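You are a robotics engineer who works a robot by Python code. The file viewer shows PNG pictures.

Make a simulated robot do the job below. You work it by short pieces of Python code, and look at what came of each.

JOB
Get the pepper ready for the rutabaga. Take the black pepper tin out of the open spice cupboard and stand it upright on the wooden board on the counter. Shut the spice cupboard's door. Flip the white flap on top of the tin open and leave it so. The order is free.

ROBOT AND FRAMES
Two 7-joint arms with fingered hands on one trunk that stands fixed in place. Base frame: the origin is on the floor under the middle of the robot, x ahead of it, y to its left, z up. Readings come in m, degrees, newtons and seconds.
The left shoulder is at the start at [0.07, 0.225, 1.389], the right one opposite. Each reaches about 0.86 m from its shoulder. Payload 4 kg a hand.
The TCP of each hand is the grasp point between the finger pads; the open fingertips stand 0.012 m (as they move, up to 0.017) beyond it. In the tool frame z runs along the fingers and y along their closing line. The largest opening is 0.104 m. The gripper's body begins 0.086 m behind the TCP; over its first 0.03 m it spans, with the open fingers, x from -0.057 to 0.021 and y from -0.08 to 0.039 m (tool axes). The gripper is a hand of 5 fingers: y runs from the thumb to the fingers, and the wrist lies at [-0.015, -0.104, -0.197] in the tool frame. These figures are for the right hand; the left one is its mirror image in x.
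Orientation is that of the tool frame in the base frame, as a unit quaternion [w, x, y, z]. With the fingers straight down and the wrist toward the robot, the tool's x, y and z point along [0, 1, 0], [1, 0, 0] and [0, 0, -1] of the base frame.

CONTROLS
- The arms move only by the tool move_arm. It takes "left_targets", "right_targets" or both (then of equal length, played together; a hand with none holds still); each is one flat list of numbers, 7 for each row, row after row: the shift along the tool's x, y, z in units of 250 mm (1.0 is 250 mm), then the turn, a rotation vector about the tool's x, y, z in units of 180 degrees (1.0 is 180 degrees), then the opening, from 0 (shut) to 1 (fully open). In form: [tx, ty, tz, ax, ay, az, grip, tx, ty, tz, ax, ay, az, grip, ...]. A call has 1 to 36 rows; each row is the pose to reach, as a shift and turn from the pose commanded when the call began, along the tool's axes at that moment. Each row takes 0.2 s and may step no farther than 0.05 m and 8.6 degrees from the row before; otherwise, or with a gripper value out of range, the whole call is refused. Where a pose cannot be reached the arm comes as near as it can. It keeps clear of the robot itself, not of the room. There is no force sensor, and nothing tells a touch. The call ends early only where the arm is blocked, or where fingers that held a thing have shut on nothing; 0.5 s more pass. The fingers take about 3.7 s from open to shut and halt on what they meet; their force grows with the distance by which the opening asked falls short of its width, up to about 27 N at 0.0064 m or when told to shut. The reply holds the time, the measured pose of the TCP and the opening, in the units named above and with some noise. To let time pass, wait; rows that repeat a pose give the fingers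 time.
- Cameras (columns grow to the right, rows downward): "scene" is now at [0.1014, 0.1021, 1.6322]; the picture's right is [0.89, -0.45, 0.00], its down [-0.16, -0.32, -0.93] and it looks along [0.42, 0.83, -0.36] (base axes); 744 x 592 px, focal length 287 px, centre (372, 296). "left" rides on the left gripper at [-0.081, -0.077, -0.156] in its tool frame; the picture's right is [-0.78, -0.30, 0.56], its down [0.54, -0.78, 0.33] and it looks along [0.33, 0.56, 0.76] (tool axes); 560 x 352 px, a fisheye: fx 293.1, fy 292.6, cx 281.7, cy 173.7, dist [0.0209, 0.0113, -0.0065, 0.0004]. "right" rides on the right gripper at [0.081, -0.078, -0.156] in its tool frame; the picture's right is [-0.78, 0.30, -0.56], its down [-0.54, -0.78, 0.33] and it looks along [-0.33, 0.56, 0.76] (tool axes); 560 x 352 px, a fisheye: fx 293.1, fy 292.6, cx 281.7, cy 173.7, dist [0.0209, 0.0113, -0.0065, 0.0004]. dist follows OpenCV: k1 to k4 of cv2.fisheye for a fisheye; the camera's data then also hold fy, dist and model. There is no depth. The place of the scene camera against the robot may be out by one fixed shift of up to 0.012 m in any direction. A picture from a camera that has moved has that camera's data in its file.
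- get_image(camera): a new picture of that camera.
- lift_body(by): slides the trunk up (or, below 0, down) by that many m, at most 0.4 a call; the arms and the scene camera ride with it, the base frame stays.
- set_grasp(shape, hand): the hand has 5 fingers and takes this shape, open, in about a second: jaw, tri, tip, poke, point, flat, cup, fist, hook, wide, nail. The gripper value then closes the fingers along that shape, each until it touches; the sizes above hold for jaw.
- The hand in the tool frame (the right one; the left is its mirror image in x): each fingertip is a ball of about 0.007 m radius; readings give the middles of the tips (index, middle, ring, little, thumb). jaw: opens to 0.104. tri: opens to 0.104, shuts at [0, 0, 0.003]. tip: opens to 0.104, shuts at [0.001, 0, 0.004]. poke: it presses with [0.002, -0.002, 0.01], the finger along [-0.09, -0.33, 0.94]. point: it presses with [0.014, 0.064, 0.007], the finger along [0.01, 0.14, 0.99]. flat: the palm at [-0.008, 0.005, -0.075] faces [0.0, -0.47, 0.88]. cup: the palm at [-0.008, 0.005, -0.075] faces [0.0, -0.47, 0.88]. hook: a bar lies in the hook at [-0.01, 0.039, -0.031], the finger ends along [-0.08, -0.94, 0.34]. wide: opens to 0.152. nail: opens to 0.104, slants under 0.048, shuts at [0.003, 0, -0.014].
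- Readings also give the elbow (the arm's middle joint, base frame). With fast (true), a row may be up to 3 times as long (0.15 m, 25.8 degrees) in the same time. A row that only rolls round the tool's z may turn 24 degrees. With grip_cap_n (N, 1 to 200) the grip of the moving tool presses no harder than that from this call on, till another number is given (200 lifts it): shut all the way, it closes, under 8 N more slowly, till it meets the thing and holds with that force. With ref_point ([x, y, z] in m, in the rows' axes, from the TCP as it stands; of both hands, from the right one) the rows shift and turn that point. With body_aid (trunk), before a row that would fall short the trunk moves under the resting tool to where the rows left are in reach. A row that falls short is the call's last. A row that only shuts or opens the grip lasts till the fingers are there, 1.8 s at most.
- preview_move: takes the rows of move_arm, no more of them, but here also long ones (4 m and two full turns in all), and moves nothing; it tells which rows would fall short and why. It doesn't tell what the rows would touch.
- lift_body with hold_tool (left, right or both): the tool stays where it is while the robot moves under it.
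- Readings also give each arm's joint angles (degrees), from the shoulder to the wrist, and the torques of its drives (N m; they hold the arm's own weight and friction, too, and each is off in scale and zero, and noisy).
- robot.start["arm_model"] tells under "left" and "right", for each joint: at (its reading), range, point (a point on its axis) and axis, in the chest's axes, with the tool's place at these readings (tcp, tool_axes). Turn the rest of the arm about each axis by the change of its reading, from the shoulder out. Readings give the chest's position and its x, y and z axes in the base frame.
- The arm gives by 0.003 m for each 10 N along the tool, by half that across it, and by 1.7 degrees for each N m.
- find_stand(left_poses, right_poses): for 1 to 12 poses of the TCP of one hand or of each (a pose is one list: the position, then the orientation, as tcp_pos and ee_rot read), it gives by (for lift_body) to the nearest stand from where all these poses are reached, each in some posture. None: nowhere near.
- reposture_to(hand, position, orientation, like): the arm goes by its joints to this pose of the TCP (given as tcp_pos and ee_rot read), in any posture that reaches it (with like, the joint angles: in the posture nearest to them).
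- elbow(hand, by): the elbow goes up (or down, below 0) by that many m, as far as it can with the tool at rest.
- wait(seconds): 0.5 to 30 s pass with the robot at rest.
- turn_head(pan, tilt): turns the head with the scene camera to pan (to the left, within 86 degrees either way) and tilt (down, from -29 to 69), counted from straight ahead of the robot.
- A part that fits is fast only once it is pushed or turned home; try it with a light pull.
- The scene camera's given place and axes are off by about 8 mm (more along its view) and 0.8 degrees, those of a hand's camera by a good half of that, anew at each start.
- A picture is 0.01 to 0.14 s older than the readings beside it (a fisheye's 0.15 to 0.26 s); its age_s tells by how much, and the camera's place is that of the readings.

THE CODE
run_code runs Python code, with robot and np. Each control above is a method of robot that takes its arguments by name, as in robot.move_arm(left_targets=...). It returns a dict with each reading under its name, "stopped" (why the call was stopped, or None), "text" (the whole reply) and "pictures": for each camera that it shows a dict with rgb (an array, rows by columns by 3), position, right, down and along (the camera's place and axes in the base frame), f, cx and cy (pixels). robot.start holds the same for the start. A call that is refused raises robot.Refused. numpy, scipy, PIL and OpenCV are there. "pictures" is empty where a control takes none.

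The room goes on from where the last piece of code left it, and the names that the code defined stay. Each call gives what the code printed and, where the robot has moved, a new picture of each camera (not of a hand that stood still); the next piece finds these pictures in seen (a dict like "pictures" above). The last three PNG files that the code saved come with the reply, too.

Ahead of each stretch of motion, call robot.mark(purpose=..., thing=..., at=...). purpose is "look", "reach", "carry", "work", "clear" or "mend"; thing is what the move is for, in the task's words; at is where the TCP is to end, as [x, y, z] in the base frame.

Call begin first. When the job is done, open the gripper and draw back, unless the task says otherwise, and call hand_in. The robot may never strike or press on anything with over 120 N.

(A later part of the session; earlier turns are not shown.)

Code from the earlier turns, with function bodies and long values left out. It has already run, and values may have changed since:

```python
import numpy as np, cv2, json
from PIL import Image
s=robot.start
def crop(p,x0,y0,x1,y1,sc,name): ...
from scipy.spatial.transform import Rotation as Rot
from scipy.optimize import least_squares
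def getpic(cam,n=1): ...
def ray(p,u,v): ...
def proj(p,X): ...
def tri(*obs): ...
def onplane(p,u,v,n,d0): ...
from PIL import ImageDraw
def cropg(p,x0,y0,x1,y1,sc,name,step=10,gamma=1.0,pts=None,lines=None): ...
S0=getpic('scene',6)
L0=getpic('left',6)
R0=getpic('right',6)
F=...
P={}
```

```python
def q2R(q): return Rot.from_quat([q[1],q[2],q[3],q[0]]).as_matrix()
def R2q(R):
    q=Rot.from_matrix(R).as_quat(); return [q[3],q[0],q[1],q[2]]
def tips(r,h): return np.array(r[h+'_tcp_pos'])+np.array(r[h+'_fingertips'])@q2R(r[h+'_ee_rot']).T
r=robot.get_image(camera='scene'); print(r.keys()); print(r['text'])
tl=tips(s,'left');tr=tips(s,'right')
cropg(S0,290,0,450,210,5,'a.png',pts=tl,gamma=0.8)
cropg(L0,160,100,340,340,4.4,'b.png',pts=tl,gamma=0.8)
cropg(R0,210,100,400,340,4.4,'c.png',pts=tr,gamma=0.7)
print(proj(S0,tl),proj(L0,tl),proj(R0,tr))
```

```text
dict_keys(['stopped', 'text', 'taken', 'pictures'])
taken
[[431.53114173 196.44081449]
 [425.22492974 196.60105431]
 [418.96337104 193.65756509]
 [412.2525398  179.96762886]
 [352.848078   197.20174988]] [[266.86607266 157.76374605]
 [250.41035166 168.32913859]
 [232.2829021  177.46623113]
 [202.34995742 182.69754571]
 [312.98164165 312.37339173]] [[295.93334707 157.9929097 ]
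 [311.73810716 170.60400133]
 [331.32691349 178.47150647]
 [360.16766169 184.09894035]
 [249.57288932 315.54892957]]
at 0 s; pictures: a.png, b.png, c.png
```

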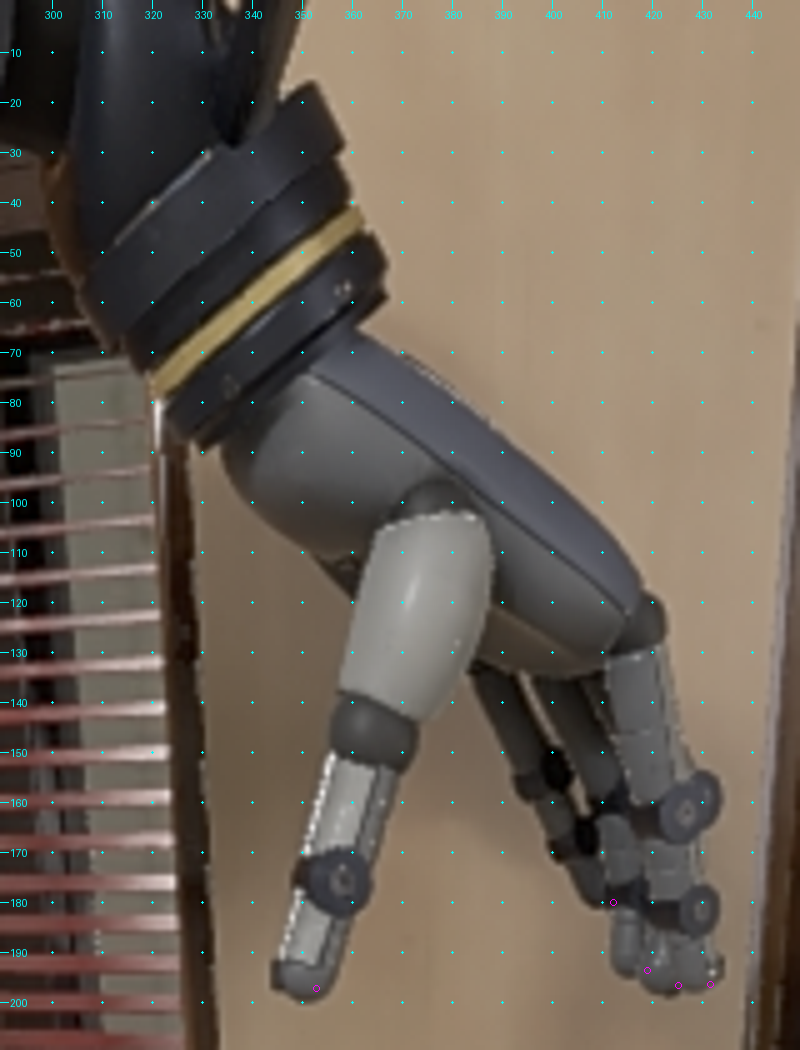

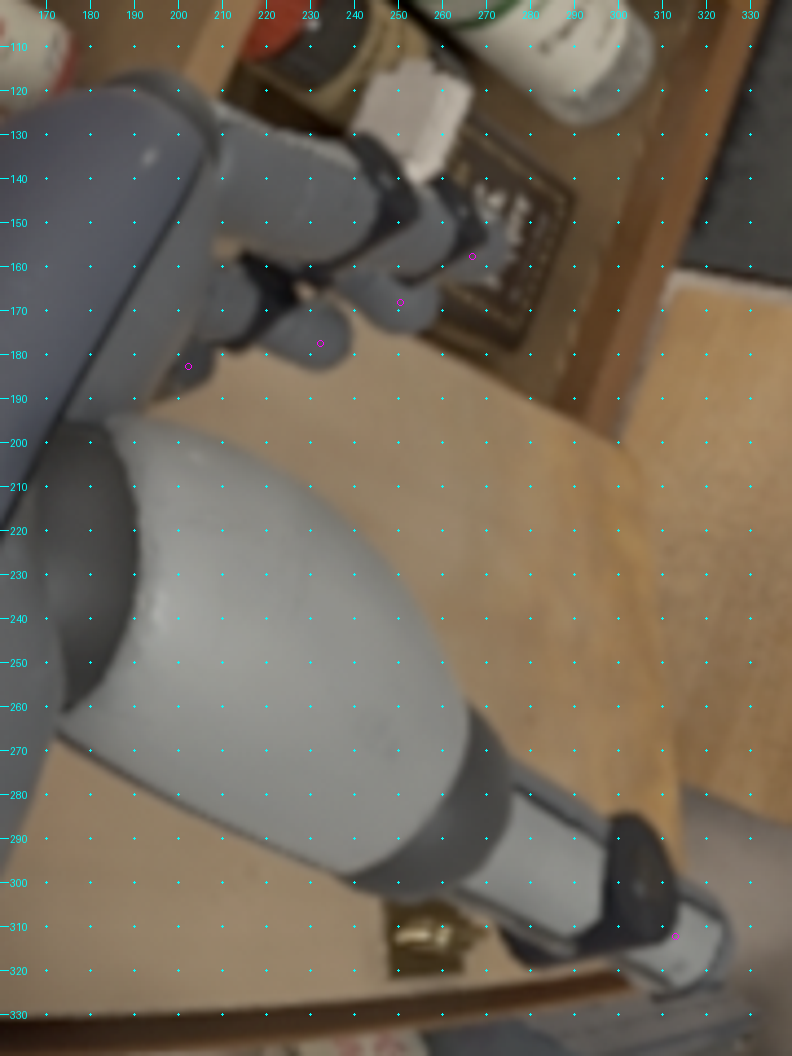

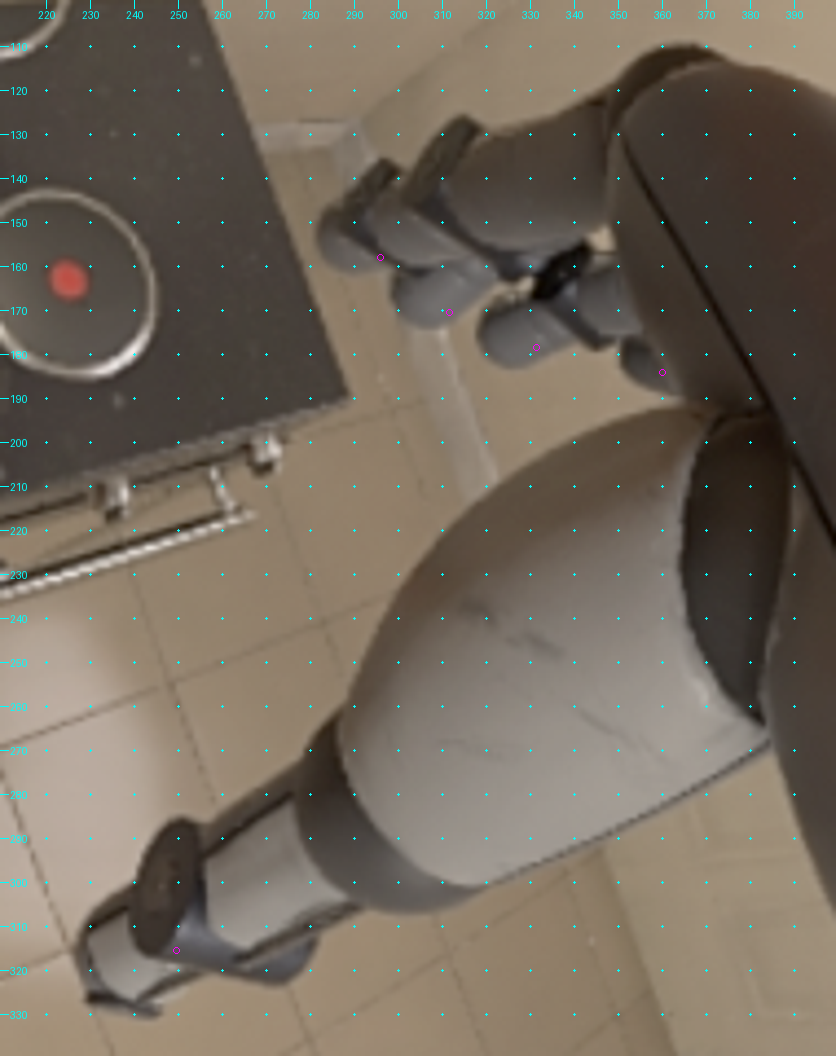

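```python
S0['cam']='scene';L0['cam']='left';R0['cam']='right'
CAL={'scene':np.zeros(6),'left':np.zeros(6),'right':np.zeros(6)}
def cal(p,C=None):
    C=C or CAL; c=C[p['cam']]
    M=np.stack([p['right'],p['down'],p['along']],1)
    M2=M@Rot.from_rotvec(c[3:]).as_matrix()
    q=dict(p);q['position']=p['position']+M@c[:3];q['right'],q['down'],q['along']=M2.T
    return q
U=np.array([1,-1,0])/2**.5;W=np.array([1,1,0])/2**.5;Z=np.array([0,0,1.])
RM=np.stack([U,W,Z],1)
toR=lambda X:np.asarray(X)@RM
toB=lambda X:np.asarray(X)@RM.T
F['hood_b']=[(S0,705.5,347),(R0,130.5,104.5)]
F['hood_t']=[(S0,741,274),(R0,142.5,60)]
F['burn3']=[(L0,456,47.5),(R0,225,163)]
F['latch_tl']=[(S0,338,250.8),(L0,248,322)]
F['latch_bl']=[(S0,338.7,268.3),(L0,264.5,320.7)]
for k in('door_hb','latch'): F.pop(k,None)
KN=[(S0,351,194.3,tl[4]),(S0,415.8,190.5,tl[2]),(S0,423,194,tl[1]),(S0,429,193.3,tl[0]),
(L0,266,155.5,tl[0]),(L0,250.3,166.3,tl[1]),(L0,231.3,175.5,tl[2]),(L0,200,179.5,tl[3]),(L0,314,311,tl[4]),
(R0,290,153.3,tr[0]),(R0,306.5,165.7,tr[1]),(R0,326,175,tr[2]),(R0,238.5,315.5,tr[4])]
def cons(P):
    z=lambda k:P[k][2]
    return [(z('board_fr')-z('board_br'))/.002,(z('board_fr')-z('board_fl'))/.002,(z('burn1')-z('burn2'))/.002,(z('burn3')-z('burn2'))/.002,(z('tin_bot_r')-z('tin_bot_l'))/.001,
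      *((P['hood_b']-P['hood_t'])[:2]/.003),*((P['latch_tl']-P['latch_bl'])[:2]/.001)]
def BA(verbose=True):
    global CAL,P
    ks=list(F);cams=list(CAL)
    x0=np.concatenate([CAL[c] for c in cams]+[tri(*[(cal(p),u,v) for p,u,v in F[k]])[0] for k in ks])
    sig={'scene':[.008,.008,.012,.012,.012,.012],'left':[.003,.003,.005,.007,.007,.007],'right':[.003,.003,.005,.007,.007,.007]}
    def f(x):
        C={c:x[6*i:6*i+6] for i,c in enumerate(cams)};Q={k:x[18+3*i:21+3*i] for i,k in enumerate(ks)}
        cache={}
        def g(p):
            if id(p) not in cache: cache[id(p)]=cal(p,C)
            return cache[id(p)]
        o=[]
        for k in ks:
            for p,u,v in F[k]: o+=list((proj(g(p),Q[k])-[u,v])/0.7)
        for p,u,v,X in KN: o+=list((proj(g(p),X)-[u,v])/1.5)
        for c in cams:o+=list(C[c]/sig[c])
        return np.array(o+cons(Q))
    res=least_squares(f,x0,loss='soft_l1',x_scale=.01)
    x=res.x;CAL={c:x[6*i:6*i+6] for i,c in enumerate(cams)};P={k:x[18+3*i:21+3*i] for i,k in enumerate(ks)}
    if verbose:
        for c in cams:print(c,(CAL[c][:3]*1000).round(1),np.degrees(CAL[c][3:]).round(2))
        for k in ks:print(k,toR(P[k]).round(4),[round(float(np.linalg.norm(proj(cal(p),P[k])-[u,v])),1) for p,u,v in F[k]])
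        print([round(float(np.linalg.norm(proj(cal(p),X)-[u,v])),1) for p,u,v,X in KN])
np.set_printoptions(suppress=True,precision=4,linewidth=150)
BA()
```

```text
scene [-0.7  6.  -8.6] [-0.13  0.37  0.26]
left [-1.7  1.5  1.7] [-0.03  0.52 -0.42]
right [5.8 2.8 5.3] [-0.02 -0.23  0.33]
cup_br_out [0.1812 0.735  1.3174] [0.3, 0.4, 0.4]
cup_br_in [0.1575 0.7374 1.3411] [0.1, 0.5, 0.4]
tin_bot_r [0.0551 0.7798 1.3462] [0.7, 0.6]
tin_bot_l [-0.023   0.7777  1.3463] [0.2, 0.1]
tab [0.0631 0.7904 1.4513] [0.0, 0.0]
lid_br [0.0592 0.7718 1.4363] [0.2, 0.1]
burn1 [0.3975 0.8751 0.9243] [0.3, 0.5]
burn2 [0.3964 0.5802 0.9247] [0.3, 0.2, 0.5]
board_fr [0.1315 0.7374 0.9389] [0.1, 0.9, 0.7]
board_br [0.1322 0.9828 0.9388] [0.1, 0.4, 0.3]
board_fl [-0.2179  0.7372  0.9395] [0.7, 0.6]
green [0.0432 0.6626 1.0138] [0.3, 0.1, 0.4]
blue [-0.0483  0.5657  0.9852] [0.0, 0.0]
yog [-0.0836  0.6624  1.0376] [0.1, 0.1]
butter [0.097  0.5522 0.9273] [0.2, 0.1, 0.5]
salt_top [0.1142 0.7912 1.4773] [0.3, 0.2]
pin1 [0.1353 0.7511 1.5176] [0.2, 0.2]
hood_b [0.2706 0.5124 1.46  ] [0.1, 0.1]
hood_t [0.2701 0.5115 1.545 ] [0.0, 0.1]
burn3 [0.6713 0.5732 0.9248] [1.2, 1.6]
latch_tl [-0.2146  0.6048  1.5172] [0.3, 0.3]
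latch_bl [-0.2149  0.605   1.4854] [0.3, 0.3]
[0.5, 0.5, 0.8, 0.6, 0.5, 0.7, 0.4, 1.3, 1.3, 0.7, 1.1, 0.4, 1.7]
at 0 s; pictures: none, as the robot has not moved
```

```python
S=cal(S0);L=cal(L0)
print('scene cam',toR(S['position']))
def pw(p,u,v,w): return toR(onplane(p,u,v,W,w))
def pz(p,u,v,z): return toR(onplane(p,u,v,Z,z))
def pu(p,u,v,uu): return toR(onplane(p,u,v,U,uu))
for n,uv in dict(open_bl=(435,320.5),open_l2=(443.5,222),out_bl=(424,328),open_r2=(555.5,225)).items(): print(n,pw(S,*uv,0.736))
for n,uv in dict(shelf_top_l=(444,220),shelf_bot_l=(443.5,227.5),shelf_bot_r=(553,231.5),shelf_top_r=(555,222.5)).items(): print(n,pw(S,*uv,0.756))
print('shelf',tri((S,553.5,231.5),(L,251.5,33)),toR(tri((S,555,222.5),(L,245.5,27))[0]))
for n,uv in dict(lid_bl=(446,276.8),lid_tl=(446.6,272),lid_tr=(488.7,275),lid_br=(488.2,280.3),hinge_f=(471,273.3),body_tl=(448,278),body_tr=(485.5,281)).items(): print(n,pw(S,*uv,0.775))
for n,uv in dict(top_back_l=(449.5,265.7),top_back_r=(487,269),hinge_b=(471,267.3),hinge_f=(471,272),top_fl=(447.5,270.3)).items(): print(n,pz(S,*uv,1.4513))
for n,uv in dict(salt_l=(494.5,313),salt_r=(524,314),saltcap_l=(502.5,265),saltcap_r=(534,265)).items(): print(n,pw(S,*uv,0.791))
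for n,uv in dict(salt_f=(511,323),red_f=(490,303.5),floor_l=(437,318.5),floor_r=(533,330)).items(): print(n,pz(S,*uv,1.346))
for n,uv in dict(floor_edge=(287,180),floor_edge2=(313,108),corner=(317,97),side=(303,95),rail=(293,193),rail2=(323,103)).items(): print(n,pz(L,*uv,1.344))
for z in(1.325,1.33,1.335,1.34):
  print(z,[ (n,pz(S,*uv,z)[:2].round(3)) for n,uv in dict(d_h=(430,326.3),d_f=(339.5,336),d_f2=(334,336.3)).items()])
cropg(S0,420,255,505,335,12,'a.png',step=5,gamma=0.6)
```

```text
scene cam [0.0021 0.134  1.6297]
open_bl [-0.0425  0.736   1.3418]
open_l2 [-0.0424  0.736   1.5597]
out_bl [-0.0659  0.736   1.319 ]
open_r2 [0.1539 0.736  1.5612]
shelf_top_l [-0.0433  0.756   1.5614]
shelf_bot_l [-0.043   0.756   1.5462]
shelf_bot_r [0.1573 0.756  1.547 ]
shelf_top_r [0.1573 0.756  1.5634]
shelf (array([0.6589, 0.4298, 1.5455]), [0.0005, 0.0005]) [0.1604 0.7677 1.5624]
lid_bl [-0.0294  0.775   1.435 ]
lid_tl [-0.0291  0.775   1.4463]
lid_tr [0.0591 0.775  1.4474]
lid_br [0.0597 0.775  1.4355]
hinge_f [0.0228 0.775  1.4479]
body_tl [-0.0248  0.775   1.4326]
body_tr [0.0545 0.775  1.4334]
top_back_l [-0.0257  0.8129  1.4513]
top_back_r [0.0567 0.8092 1.4513]
hinge_b [0.0224 0.8134 1.4513]
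hinge_f [0.0224 0.7735 1.4513]
top_fl [-0.0274  0.7717  1.4513]
salt_l [0.0851 0.791  1.3541]
salt_r [0.1454 0.791  1.3601]
saltcap_l [0.085  0.791  1.4676]
saltcap_r [0.145  0.791  1.4724]
salt_f [0.1182 0.7651 1.346 ]
red_f [0.0808 0.8692 1.346 ]
floor_l [-0.0387  0.739   1.346 ]
floor_r [0.1579 0.7436 1.346 ]
floor_edge [-0.0182  0.7566  1.344 ]
floor_edge2 [0.1371 0.7577 1.344 ]
corner [0.1633 0.7577 1.344 ]
side [0.1674 0.7947 1.344 ]
rail [-0.039   0.7332  1.344 ]
rail2 [0.1498 0.7384 1.344 ]
1.325 [('d_h', array([-0.053,  0.737])), ('d_f', array([-0.233,  0.632])), ('d_f2', array([-0.244,  0.627]))]
1.33 [('d_h', array([-0.052,  0.727])), ('d_f', array([-0.229,  0.624])), ('d_f2', array([-0.24 ,  0.619]))]
1.335 [('d_h', array([-0.051,  0.717])), ('d_f', array([-0.225,  0.616])), ('d_f2', array([-0.235,  0.611]))]
1.34 [('d_h', array([-0.05 ,  0.707])), ('d_f', array([-0.221,  0.607])), ('d_f2', array([-0.231,  0.603]))]
at 0 s; pictures: a.png
```

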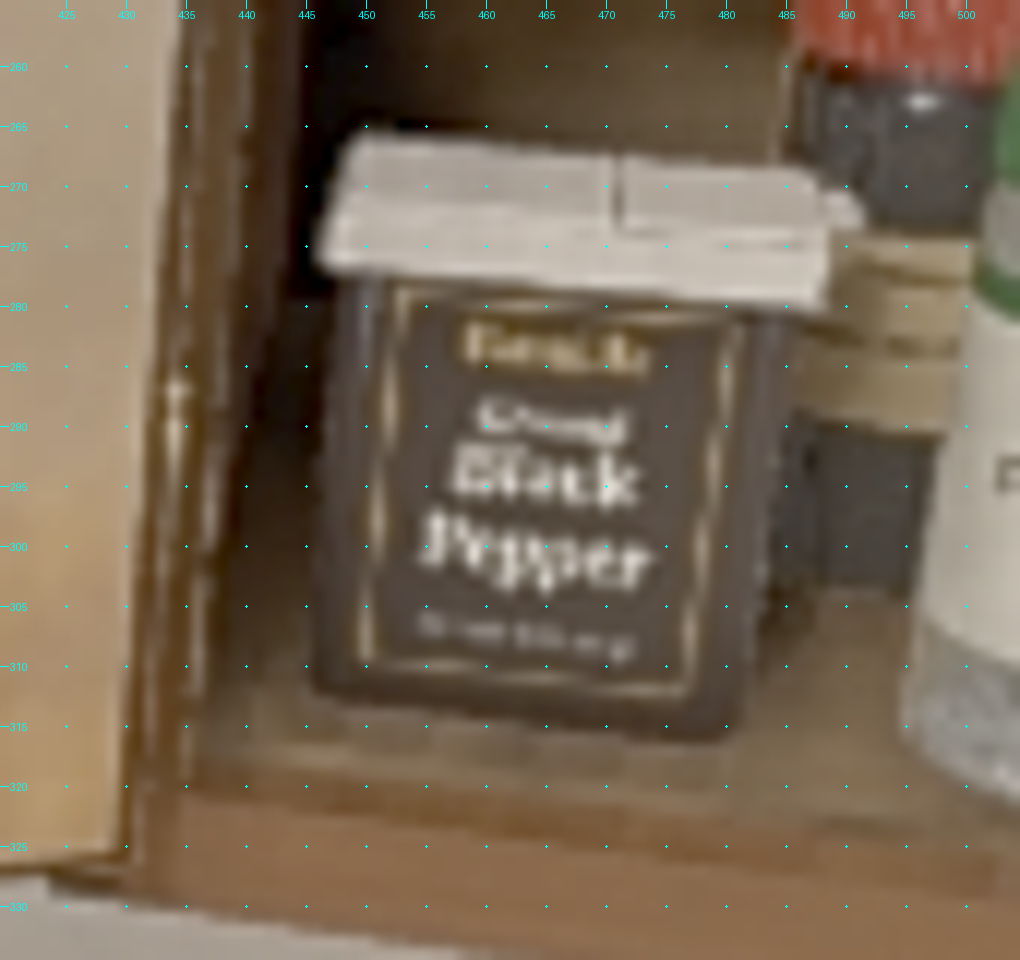

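```python
Rl=q2R(s['left_ee_rot']);pl=np.array(s['left_tcp_pos'])
tt=lambda X:(X-pl)@Rl
for n,(a,b) in dict(iDIP=((430,181.3),(265.5,148)),iPIP=((426.7,162),(247.5,139)),iMCP=((417,123.5),(196,128)),tIP=((358,175.5),(305,301)),tMCP=((364.5,146),(254,280))).items():
    X,e=tri((S,*a),(L,*b));print(n,tt(X),e)
def ptool(p,u,v,x): return tt(onplane(p,u,v,Rl[:,0],pl@Rl[:,0]+x))
for n,(u,v,x) in dict(iDIPback=(433.5,181.5,-.012),iPIPback=(431,162,-.012),mPIPback=(433.7,158.5,.004),iMCPback=(422.5,123,-.01),tCMC=(378,101,-.01),tnail=(344,194,0),tIPback=(350,175,0),tMCPback=(355.5,145,0),tMCPin=(373,148,0),inail=(434.3,193,-.008),wr1=(366,52,.015),wr2=(326,87,.015),wr3=(353,16,.015),wr4=(305,58,.015),palm=(400,134,0)).items(): print(n,ptool(S,u,v,x))
print('hood',pz(S,560.5,278,1.46),pz(S,573,234,1.545))
AM=s['arm_model']
def fk(h,q,cz=1.3898):
    m=AM[h];T=np.eye(3);t=np.zeros(3);pts=[]
    for i in range(7):
        p=np.array(m['point'][i]);a=np.array(m['axis'][i]);a=a/np.linalg.norm(a)
        pts.append(T@p+t)
        th=np.radians(q[i]-m['at'][i]);K=np.array([[0,-a[2],a[1]],[a[2],0,-a[0]],[-a[1],a[0],0]])
        Ri=np.eye(3)+np.sin(th)*K+(1-np.cos(th))*K@K
        t=T@(p-Ri@p)+t;T=T@Ri
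    c=np.array([0.0005,0,cz])
    return T@np.array(m['tcp'])+t+c,T@np.array(m['tool_axes']).T,np.array(pts)+c
def ik(h,p,R,q0,cz=1.3898,wq=1e-5):
    rg=np.array(AM[h]['range'],float)
    def f(q):
        pp,RR,_=fk(h,q,cz);return np.concatenate([pp-p,.3*Rot.from_matrix(RR@R.T).as_rotvec(),wq*(q-q0)])
    r=least_squares(f,np.clip(q0,rg[:,0]+1.1,rg[:,1]-1.1),bounds=(rg[:,0]+1,rg[:,1]-1),max_nfev=60)
    return r.x,np.linalg.norm(r.fun[:6])
def Rz(a): return Rot.from_euler('z',a,degrees=True).as_matrix()
def Rx(a): return Rot.from_euler('x',a,degrees=True).as_matrix()
def Ry(a): return Rot.from_euler('y',a,degrees=True).as_matrix()
R00=np.array([[0,-1,0],[0,0,1],[-1,0,0.]])  # room frame: x down,y=-u,z=w
def Rgrasp(yaw,pitch): return Rx(-pitch)@Rz(yaw)@R00
rng=np.random.default_rng(0)
def sols(h,pR,RR,cz=1.3898,n=10):
    rg=np.array(AM[h]['range'],float);out=[]
    for i in range(n):
        q,e=ik(h,toB(pR),RM@RR,rng.uniform(rg[:,0],rg[:,1]) if i else np.array(s[h+'_joint angles']),cz)
        if e<.002: out.append(q);print('  ',i,q.round(0),'elbow',toR(fk(h,q,cz)[2][3]).round(2),'wrist',toR(fk(h,q,cz)[2][5]).round(2))
    return out
for yaw,pitch in[(10,0),(10,25),(10,40)]:
    print(yaw,pitch);sols('left',[0.015,0.795,1.40],Rgrasp(yaw,pitch))
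```

```text
iDIP [-0.0145  0.0514 -0.0126] [0.0009, 0.0009]
iPIP [-0.0158  0.0438 -0.0367] [0.0001, 0.0001]
iMCP [-0.0137  0.0271 -0.0801] [0.0001, 0.0001]
tIP [-0.0089 -0.054  -0.0196] [0.0008, 0.0008]
tMCP [-0.0056 -0.0427 -0.0525] [0.0004, 0.0004]
iDIPback [-0.012   0.0605 -0.0128]
iPIPback [-0.012   0.054  -0.0372]
mPIPback [ 0.004   0.0707 -0.0431]
iMCPback [-0.01   0.038 -0.082]
tCMC [-0.01   -0.0265 -0.0992]
tnail [ 0.     -0.0689  0.0018]
tIPback [-0.     -0.06   -0.0202]
tMCPback [-0.     -0.0517 -0.0537]
tMCPin [ 0.     -0.0279 -0.0515]
inail [-0.008   0.0666  0.0025]
wr1 [ 0.015  -0.0291 -0.1522]
wr2 [ 0.015  -0.08   -0.1123]
wr3 [ 0.015  -0.0447 -0.1816]
wr4 [ 0.015  -0.102  -0.1357]
palm [-0.      0.011  -0.0693]
hood [0.1865 0.7514 1.46  ] [0.188  0.7479 1.545 ]
10 0
   0 [  53.   40.  -30.   89.  -46. -113.  149.] elbow [-0.1   0.51  1.25] wrist [0.15 0.62 1.39]
   1 [ 53.  41. -32.  89. 135. 114. -30.] elbow [-0.11  0.51  1.25] wrist [0.15 0.62 1.39]
   4 [ -50.  146.   20.   89. -125.  107.   37.] elbow [-0.08  0.49  1.55] wrist [0.15 0.62 1.39]
   5 [ 64. -22.  52.  89.  54.  46. -36.] elbow [0.17 0.33 1.26] wrist [0.15 0.62 1.39]
10 25
   2 [  58.   28.  -13.   85.  -52. -114.  118.] elbow [-0.03  0.5   1.25] wrist [0.15 0.63 1.46]
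   4 [  77.  -22.   57.   85. -120.  -57.  114.] elbow [0.18 0.35 1.33] wrist [0.15 0.63 1.46]
   5 [123. -20. 128.  85. 150. -44. 171.] elbow [0.15 0.33 1.55] wrist [0.15 0.63 1.46]
   6 [ 58.  28. -13.  85. 128. 114. -62.] elbow [-0.03  0.5   1.25] wrist [0.15 0.63 1.46]
   7 [120. -22. 123.  85. -23.  43. -13.] elbow [0.16 0.33 1.54] wrist [0.15 0.63 1.46]
   8 [120. -22. 123.  85. 157. -43. 166.] elbow [0.16 0.33 1.54] wrist [0.15 0.63 1.46]
   9 [ -45.  143.   27.   85.   66. -104. -170.] elbow [-0.1   0.49  1.57] wrist [0.15 0.63 1.46]
10 40
   0 [ -49.  138.   41.   77.   65. -110.  171.] elbow [-0.12  0.5   1.54] wrist [0.15 0.65 1.5 ]
   1 [ 131.   42. -139.   77.   65. -110.  171.] elbow [-0.12  0.5   1.54] wrist [0.15 0.65 1.5 ]
   2 [ 65.   8.  13.  77. 103. 102. -83.] elbow [0.07 0.46 1.27] wrist [0.15 0.65 1.5 ]
   3 [ 93. -22.  75.  77.  45.  60. -72.] elbow [0.19 0.35 1.41] wrist [0.15 0.65 1.5 ]
   5 [  64.   20.   -3.   77.  -60. -114.  102.] elbow [0.02 0.49 1.27] wrist [0.15 0.65 1.5 ]
   6 [  81.  -16.   53.   77. -115.  -72.  100.] elbow [0.17 0.38 1.35] wrist [0.15 0.65 1.5 ]
   7 [  64.   20.   -3.   77.  -60. -114.  102.] elbow [0.02 0.49 1.27] wrist [0.15 0.65 1.5 ]
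   9 [ -43.  145.   26.   77. -103.  102.   -6.] elbow [-0.1   0.48  1.58] wrist [0.15 0.65 1.5 ]
at 0 s; pictures: none, as the robot has not moved
```

```python
S0b=getpic('scene',12);S0b['cam']='scene'
cropg(S0b,372,110,442,205,11,'a.png',step=5,gamma=0.5)
cropg(L0,180,110,285,200,10,'b.png',step=5,gamma=0.6)
cropg(R0,275,105,380,195,10,'c.png',step=5,gamma=0.55)
for n,(u,v,x) in dict(lPIP=(398,154.5,.045),lDIP=(404,167,.044),lMCP=(386,128,.047),rPIP=(411,160,.028),rDIP=(415,178,.028),rMCP=(399,128,.028),mPIPcap=(430,158.5,.003)).items(): print(n,ptool(S,u,v,x))
```

```text
lPIP [ 0.045   0.0369 -0.0501]
lDIP [ 0.044   0.0474 -0.0335]
lMCP [ 0.047   0.0171 -0.0831]
rPIP [ 0.028   0.0487 -0.042 ]
rDIP [ 0.028   0.0572 -0.0179]
rMCP [ 0.028   0.0267 -0.081 ]
mPIPcap [ 0.003   0.0635 -0.0428]
at 0 s; pictures: a.png, b.png, c.png
```

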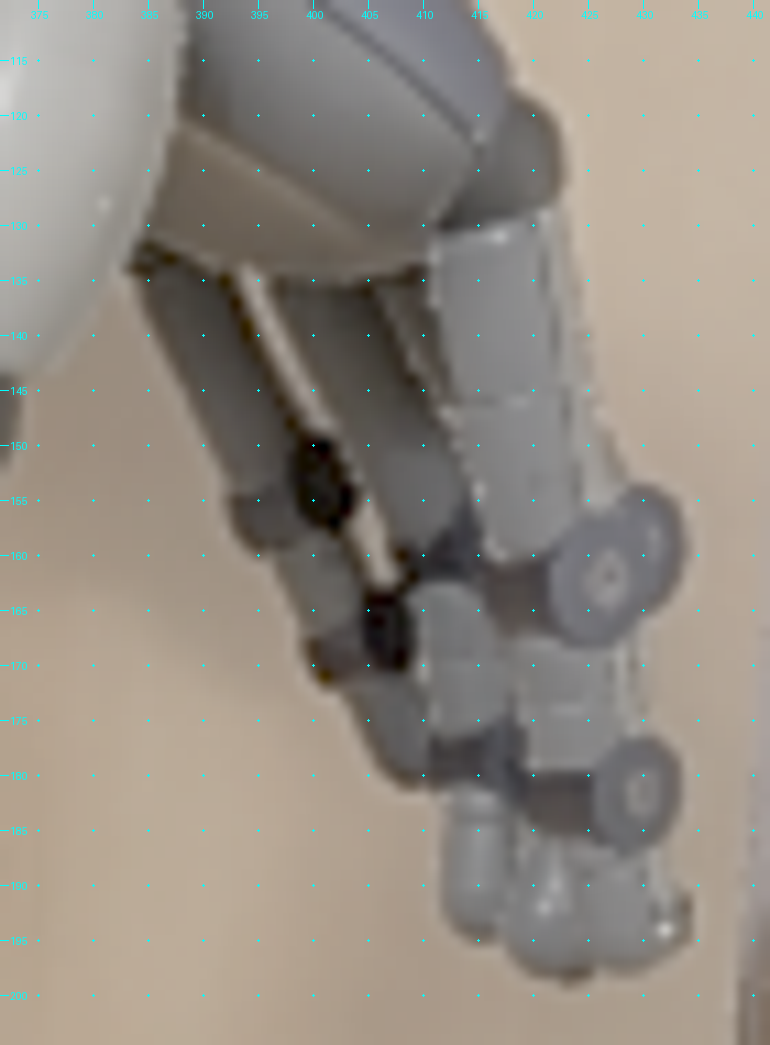

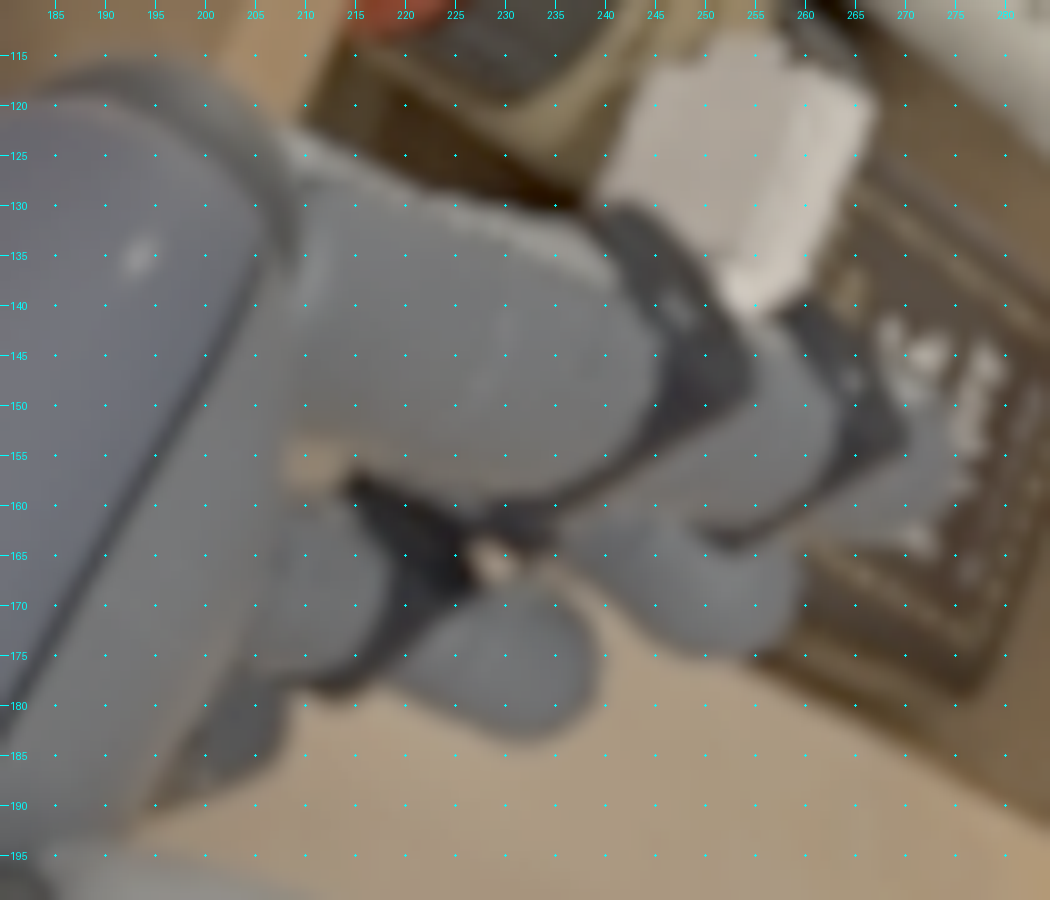

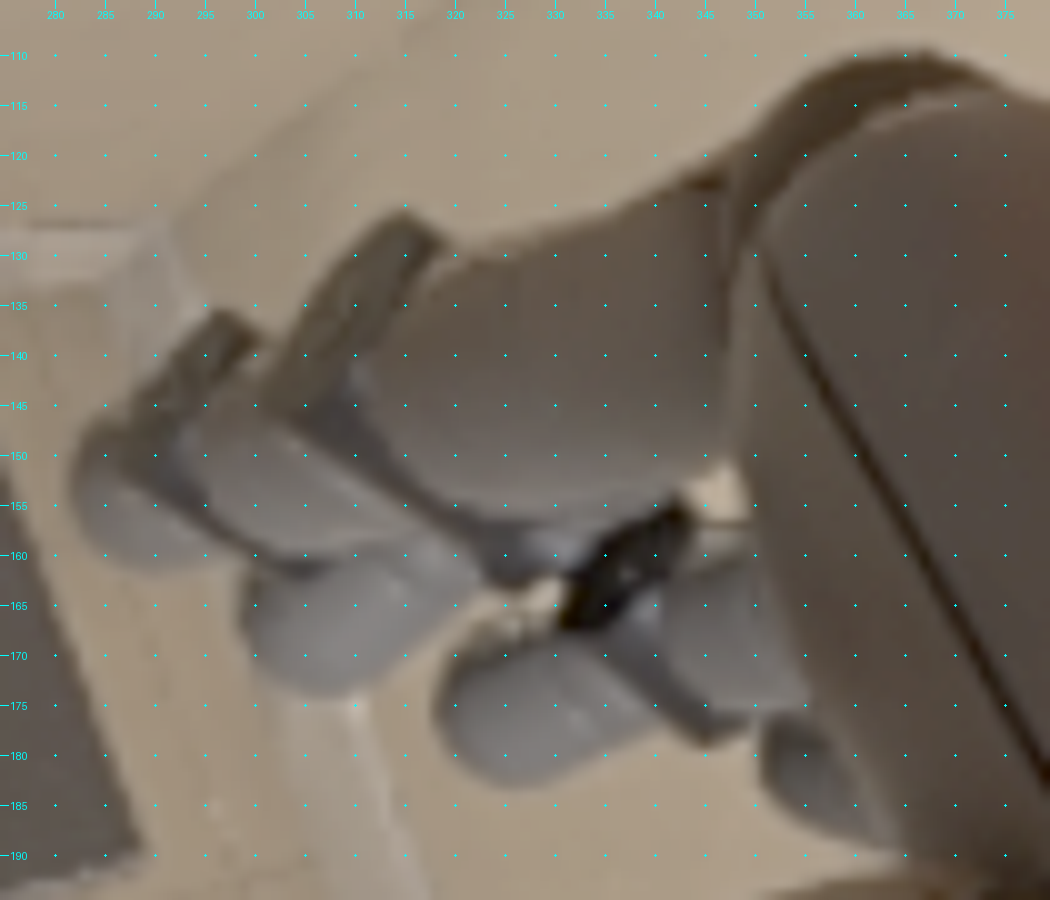

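```python
def hand_caps(o=0.104,h='left'):
    d=(0.104-o)/2
    f={'index':([[-.011,.027,-.081],[-.007,.045,-.038],[-.006,.052-.3*d,-.014],[-.006,.059-d,.003]],[.011,.009,.008,.007]),
    'middle':([[.010,.03,-.078],[.011,.0635-.1*d,-.043],[.011,.063-.55*d,-.015],[.011,.059-d,.004]],[.011,.0095,.008,.007]),
    'ring':([[.029,.027,-.081],[.028,.054,-.043],[.028,.058-.5*d,-.018],[.028,.06-d,0]],[.011,.009,.008,.007]),
    'little':([[.047,.019,-.084],[.045,.039-.5*d,-.05+.2*d],[.044,.049-.7*d,-.034+.3*d],[.043,.057-.9*d,-.019+.4*d]],[.011,.008,.007,.0065]),
    'thumb':([[-.005,-.027,-.099],[0,-.041,-.0525],[0,-.052-.4*d,-.02],[0,-.06+d,.002]],[.017,.012,.009,.008])}
    f['thumb'][0][2][1]=-.052+.4*d
    f['palm1']=([[-.008,.02,-.085],[-.002,-.045,-.125]],[.016,.02]);f['palm2']=([[.042,.012,-.088],[.036,-.045,-.125]],[.016,.02])
    f['wrist']=([[.015,-.066,-.147],[.015,-.104,-.197]],[.036,.046]);f['cam']=([[-.081,-.077,-.156],[-.05,-.08,-.165]],[.022,.022])
    out={}
    for k,(pts,rs) in f.items():
        pts=np.array(pts);t=np.linspace(0,len(pts)-1,(len(pts)-1)*6+1)
        X=np.stack([np.interp(t,range(len(pts)),pts[:,i]) for i in range(3)],1)
        if h=='right':X[:,0]*=-1
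        out[k]=(X,np.interp(t,range(len(pts)),rs))
    return out
def sdbox(X,lo,hi):
    c=(np.array(lo)+hi)/2;q=np.abs(X-c)-(np.array(hi)-lo)/2
    return np.linalg.norm(np.maximum(q,0),axis=1)+np.minimum(q.max(1),0)
def sdcyl(X,c,r,z0,z1):
    a=np.hypot(X[:,0]-c[0],X[:,1]-c[1])-r;b=np.abs(X[:,2]-(z0+z1)/2)-(z1-z0)/2
    return np.hypot(np.maximum(a,0),np.maximum(b,0))+np.minimum(np.maximum(a,b),0)
HG=np.array([-0.054,0.726,0])
def sddoor(X,ang=211):
    Y=(X-HG)@Rz(ang);return sdbox(Y,[0,-.011,1.333],[.215,.010,2.2])
OB={'tin':lambda X:sdbox(X,[-.025,.777,1.345],[.055,.813,1.436]),'lid':lambda X:sdbox(X,[-.029,.773,1.435],[.059,.817,1.451]),
'frameL':lambda X:sdbox(X,[-.066,.736,1.32],[-.0425,.756,2.2]),'wallL':lambda X:sdbox(X,[-.066,.75,1.32],[-.049,1.04,2.2]),
'floor':lambda X:sdbox(X,[-.066,.736,1.317],[.181,1.04,1.345]),'shelf':lambda X:sdbox(X,[-.066,.765,1.546],[.181,1.04,1.562]),
'frameR':lambda X:sdbox(X,[.1575,.736,1.32],[.185,1.04,2.2]),'salt':lambda X:sdcyl(X,[.115,.793],.03,1.345,1.478),'door':sddoor}
def clear(p,R,o,obs=OB,h='left',top=5):
    res=[]
    for k,(X,r) in hand_caps(o,h).items():
        Y=X@R.T+p
        for n,f in obs.items(): res.append((float((f(Y)-r).min()),k,n))
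    res.sort();return res[:top]
RB0=np.array([[0,1,0],[0,0,1],[1,0,0.]]) # x up,y=u,z=w
def RB(yaw,pitch,roll=0): return Ry(roll)@Rx(-pitch)@Rz(yaw)@RB0
for name,Rf,zz in(('B',RB,1.375),('A',lambda y,p,r=0:Rgrasp(y,p),1.41)):
  for pitch in(10,20,30,38):
    for yaw in((0,5,10) if name=='B' else(10,20,28)):
        R=Rf(yaw,pitch);best=None
        for o in(.088,.092,.096):
            H=hand_caps(o);dep=min((H[k][0][-1]@R.T)[1] for k in('thumb','index','middle'))
            for u in np.arange(.008,.028,.001):
                p=np.array([u,.777+.011-dep,zz]);c=clear(p,R,o,top=3)
                if best is None or c[0][0]>best[0][0][0]:best=(c,o,p)
        print(name,pitch,yaw,best[1],best[2],[(round(a*1000,1),b,c) for a,b,c in best[0]])
```

```text
B 10 0 0.096 [0.017  0.7861 1.375 ] [(2.0, 'thumb', 'wallL'), (2.1, 'thumb', 'tin'), (2.2, 'thumb', 'frameL')]
B 10 5 0.092 [0.015  0.7907 1.375 ] [(1.6, 'thumb', 'tin'), (2.0, 'thumb', 'wallL'), (2.3, 'little', 'tin')]
B 10 10 0.092 [0.013  0.7953 1.375 ] [(-0.6, 'little', 'tin'), (0.2, 'middle', 'salt'), (0.5, 'thumb', 'wallL')]
B 20 0 0.096 [0.017  0.7872 1.375 ] [(0.8, 'little', 'lid'), (1.7, 'thumb', 'tin'), (2.0, 'thumb', 'wallL')]
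B 20 5 0.096 [0.017  0.7907 1.375 ] [(-1.1, 'middle', 'salt'), (-1.1, 'little', 'lid'), (0.6, 'thumb', 'tin')]
B 20 10 0.088 [0.017  0.7946 1.375 ] [(-3.9, 'little', 'lid'), (-3.6, 'middle', 'salt'), (-3.3, 'thumb', 'tin')]
B 30 0 0.096 [0.023  0.7884 1.375 ] [(-4.5, 'middle', 'salt'), (-4.5, 'thumb', 'tin'), (-4.3, 'little', 'lid')]
B 30 5 0.092 [0.022  0.7904 1.375 ] [(-5.5, 'thumb', 'tin'), (-5.5, 'middle', 'salt'), (-4.9, 'little', 'lid')]
B 30 10 0.096 [0.018  0.7947 1.375 ] [(-6.9, 'middle', 'salt'), (-6.5, 'little', 'lid'), (-2.7, 'thumb', 'tin')]
B 38 0 0.096 [0.026  0.7893 1.375 ] [(-8.5, 'middle', 'salt'), (-8.2, 'thumb', 'tin'), (-7.5, 'little', 'lid')]
B 38 5 0.092 [0.024  0.7901 1.375 ] [(-8.5, 'little', 'lid'), (-8.1, 'middle', 'salt'), (-7.8, 'thumb', 'tin')]
B 38 10 0.088 [0.021  0.7936 1.375 ] [(-9.5, 'middle', 'salt'), (-9.4, 'little', 'lid'), (-7.8, 'thumb', 'tin')]
A 10 10 0.096 [0.019  0.7954 1.41  ] [(-3.4, 'index', 'tin'), (-3.2, 'middle', 'frameL'), (2.7, 'middle', 'wallL')]
A 10 20 0.092 [0.012  0.8041 1.41  ] [(-2.3, 'index', 'tin'), (-2.0, 'middle', 'frameL'), (0.3, 'thumb', 'tin')]
A 10 28 0.088 [0.008 0.81  1.41 ] [(-7.4, 'cam', 'frameR'), (-4.9, 'wrist', 'frameR'), (-3.7, 'index', 'tin')]
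A 20 10 0.096 [0.018 0.797 1.41 ] [(-4.2, 'middle', 'frameL'), (-4.2, 'index', 'tin'), (0.7, 'index', 'lid')]
A 20 20 0.088 [0.01   0.8046 1.41  ] [(-3.3, 'middle', 'frameL'), (-3.1, 'index', 'tin'), (-3.1, 'thumb', 'tin')]
A 20 28 0.088 [0.008  0.8109 1.41  ] [(-17.0, 'cam', 'frameR'), (-7.9, 'wrist', 'frameR'), (-6.4, 'index', 'tin')]
A 30 10 0.088 [0.016  0.7978 1.41  ] [(-5.7, 'index', 'lid'), (-5.3, 'middle', 'frameL'), (-5.1, 'index', 'tin')]
A 30 20 0.088 [0.008  0.8054 1.41  ] [(-8.9, 'index', 'lid'), (-5.1, 'thumb', 'tin'), (-4.8, 'thumb', 'lid')]
A 30 28 0.088 [0.008  0.8112 1.41  ] [(-20.6, 'cam', 'frameR'), (-13.6, 'wrist', 'frameR'), (-10.8, 'index', 'lid')]
A 38 10 0.088 [0.013  0.7986 1.41  ] [(-8.8, 'index', 'lid'), (-8.3, 'middle', 'frameL'), (-5.0, 'thumb', 'lid')]
A 38 20 0.088 [0.008  0.8056 1.41  ] [(-17.7, 'cam', 'shelf'), (-10.6, 'index', 'lid'), (-6.8, 'thumb', 'lid')]
A 38 28 0.088 [0.008  0.8109 1.41  ] [(-20.6, 'cam', 'frameR'), (-19.9, 'wrist', 'frameR'), (-14.8, 'index', 'lid')]
at 0 s; pictures: none, as the robot has not moved
```

```python
robot.mark(purpose='look',thing='black pepper tin',at=list(s['left_tcp_pos']))
r=robot.turn_head(pan=36,tilt=10)
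print(r['text'])
S1=getpic('scene',10);S1['cam']='scene'
print(toR(cal(S1)['position']))
cropg(S1,0,0,744,400,1.7,'a.png',step=50,gamma=0.7)
c=proj(cal(S1),toB([.05,.78,1.42])).astype(int);print(c)
cropg(S1,c[0]-60,c[1]-50,c[0]+70,c[1]+60,9,'b.png',step=10,gamma=0.6)
```

```text
time_s: 1.3
left_tcp_pos: [0.3074, 0.4486, 1.6205]
left_ee_rot: [0.0, 0.707, 0.708, 0.001]
left_opening: 0.1035
left_shape: jaw
left_fingertips: [[-0.0057, 0.0579, 0.003], [0.0113, 0.0598, 0.0038], [0.0278, 0.0603, 0.0002], [0.0433, 0.0577, -0.0189], [0.0002, -0.0586, 0.0021]]
left_joint angles: [26.5, 129.5, 17.9, 82.5, 128.2, -98.0, 5.4]
left_joint torques: [1.39, 11.95, 5.11, -2.46, -0.05, 0.57, 0.12]
left_elbow: [-0.0078, 0.4754, 1.5904]
right_tcp_pos: [0.4406, 0.0155, 1.6211]
right_ee_rot: [-0.001, 0.708, 0.706, 0.001]
right_opening: 0.1036
right_shape: jaw
right_fingertips: [[0.0061, 0.0583, 0.0029], [-0.011, 0.0584, 0.004], [-0.0278, 0.0601, -0.0005], [-0.0431, 0.0576, -0.0184], [-0.0007, -0.0593, 0.0023]]
right_joint angles: [143.6, 8.5, -82.4, 68.0, -78.1, 105.2, -117.7]
right_joint torques: [11.68, 2.98, 5.36, -4.01, -0.75, -0.27, -0.14]
right_elbow: [0.2616, -0.2547, 1.6541]
trunk travel left (down, up): [-0.884, 0.056]
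chest position: [0.0004, 0.0, 1.3898]
chest axes: [[1.0, 0.0, -0.0001], [0.0, 1.0, -0.0002], [0.0001, 0.0002, 1.0]]
head pan, tilt: [36.1, 10.1]
[0.0508 0.1401 1.6499]
[327 345]
at 1 s; pictures: scene, a.png, b.png
```

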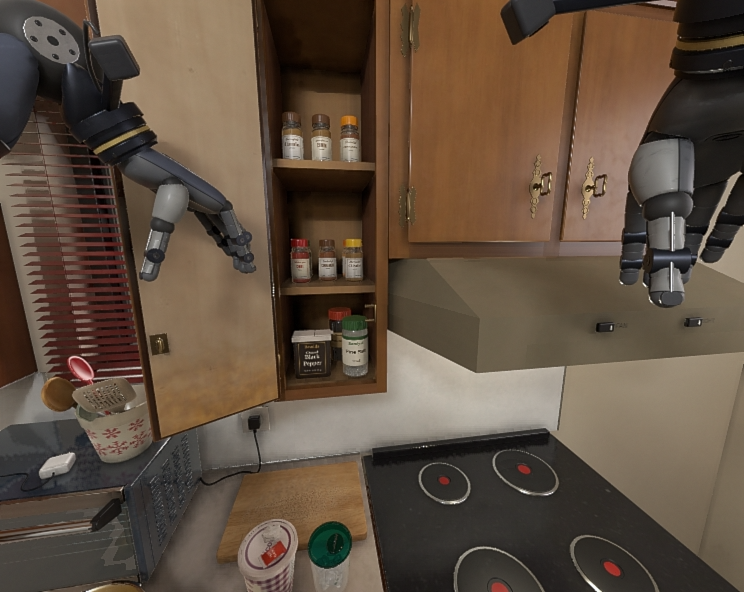

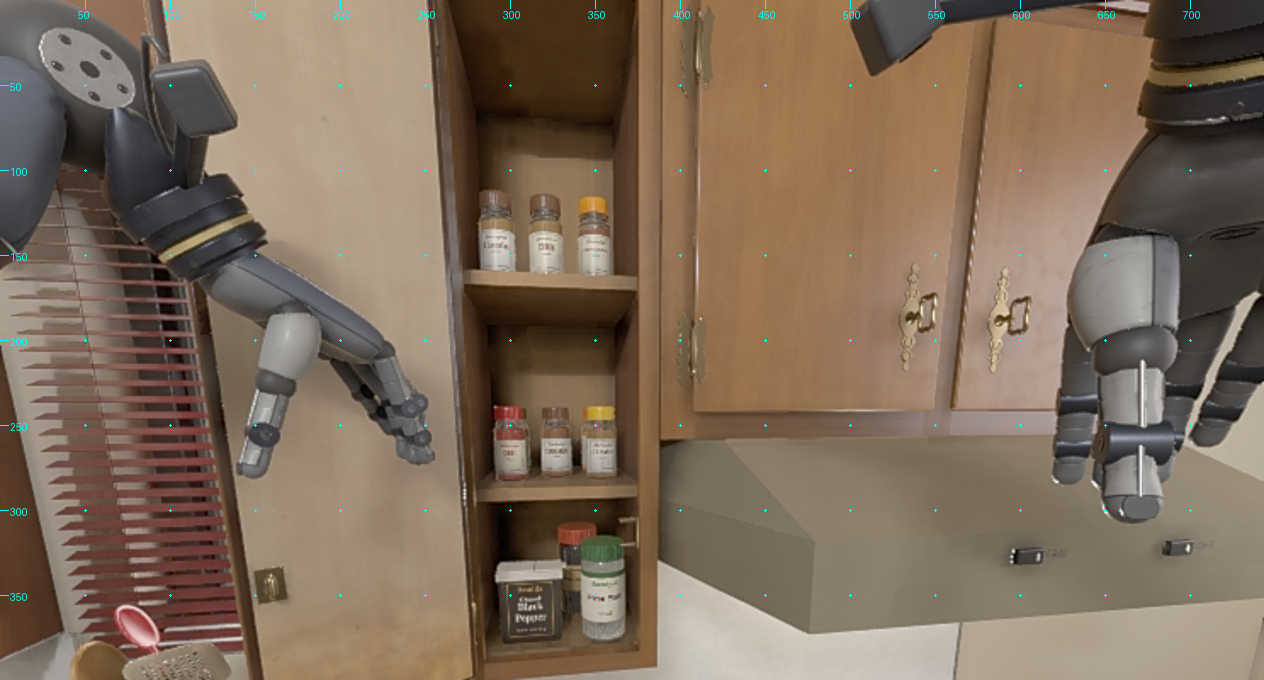

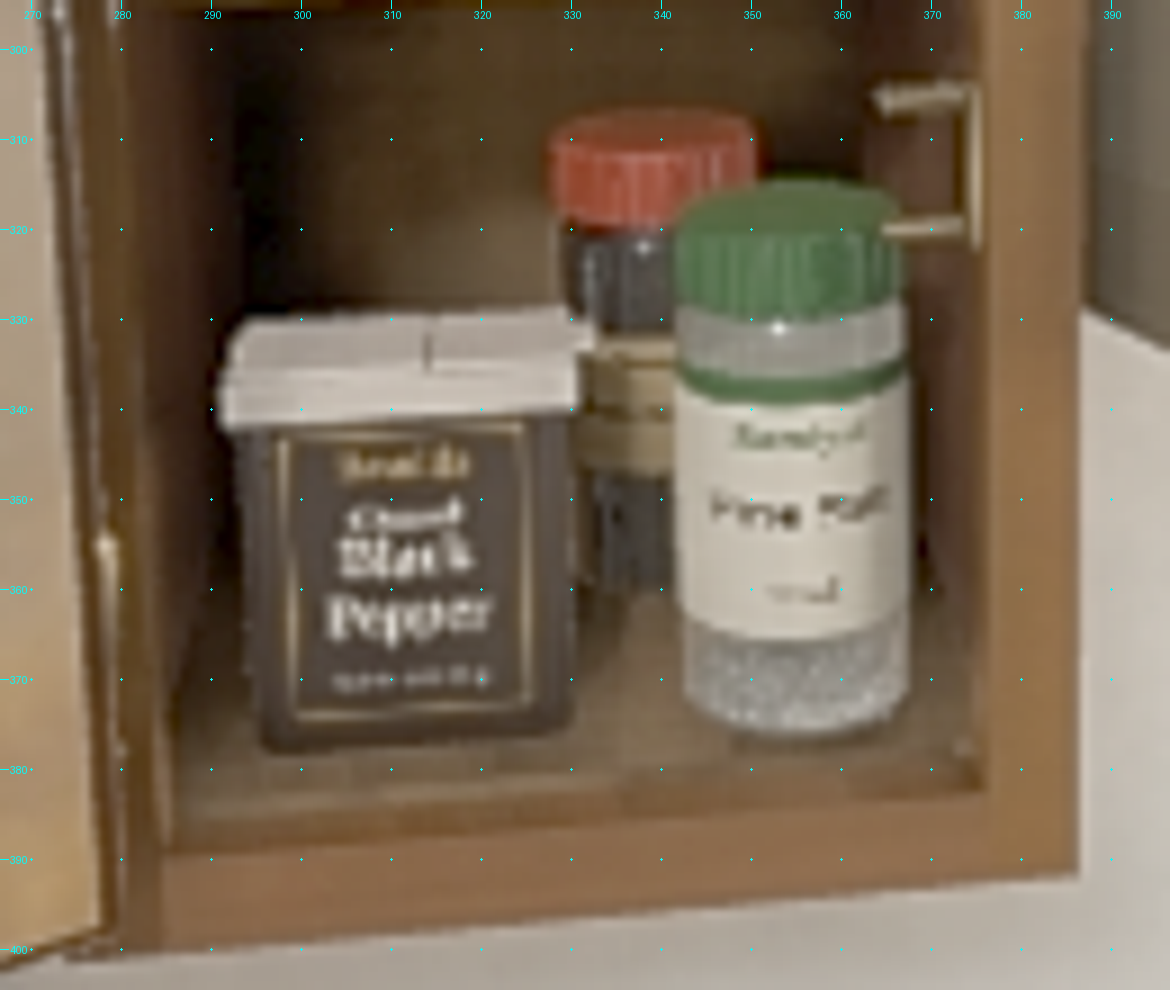

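```python
S1c=cal(S1)
cropg(S1,70,10,170,130,8,'a.png',step=10,gamma=0.6,pts=[L['position']])
cropg(S1,120,200,290,450,4,'b.png',step=10,gamma=0.7,pts=list(tl)+[P['latch_tl'],P['latch_bl']])
cropg(S1,190,230,744,592,2.2,'c.png',step=20,gamma=0.7,pts=list(tr)+list(P.values()))
for k in P: print(k,proj(S1c,P[k]).round(1))
print(proj(S1c,tr).round(1),proj(S1c,tl).round(1))
```

```text
cup_br_out [386.6 391.8]
cup_br_in [376.2 382.5]
tin_bot_r [330.3 375.5]
tin_bot_l [296.1 378.4]
tab [332.3 331. ]
lid_br [331.  339.9]
burn1 [444.1 479.9]
burn2 [499.9 590.2]
board_fr [366.1 532.7]
board_br [355.9 461. ]
board_fl [216.4 557.2]
green [330.3 544.1]
blue [280.4 620.7]
yog [268.1 545. ]
butter [361.9 637.8]
salt_top [354.  319.1]
pin1 [365.1 305.5]
hood_b [476.9 372.7]
hood_t [480.5 317.8]
burn3 [613.3 570.1]
latch_tl [148.7 334.5]
latch_bl [151.5 354.4]
[[631.7 277.4]
 [656.4 279.8]
 [683.1 275.9]
 [714.4 256. ]
 [673.  295.3]] [[249.8 267.8]
 [244.4 267.7]
 [238.3 264.8]
 [230.  251.8]
 [149.7 274. ]]
at 1 s; pictures: a.png, b.png, c.png
```

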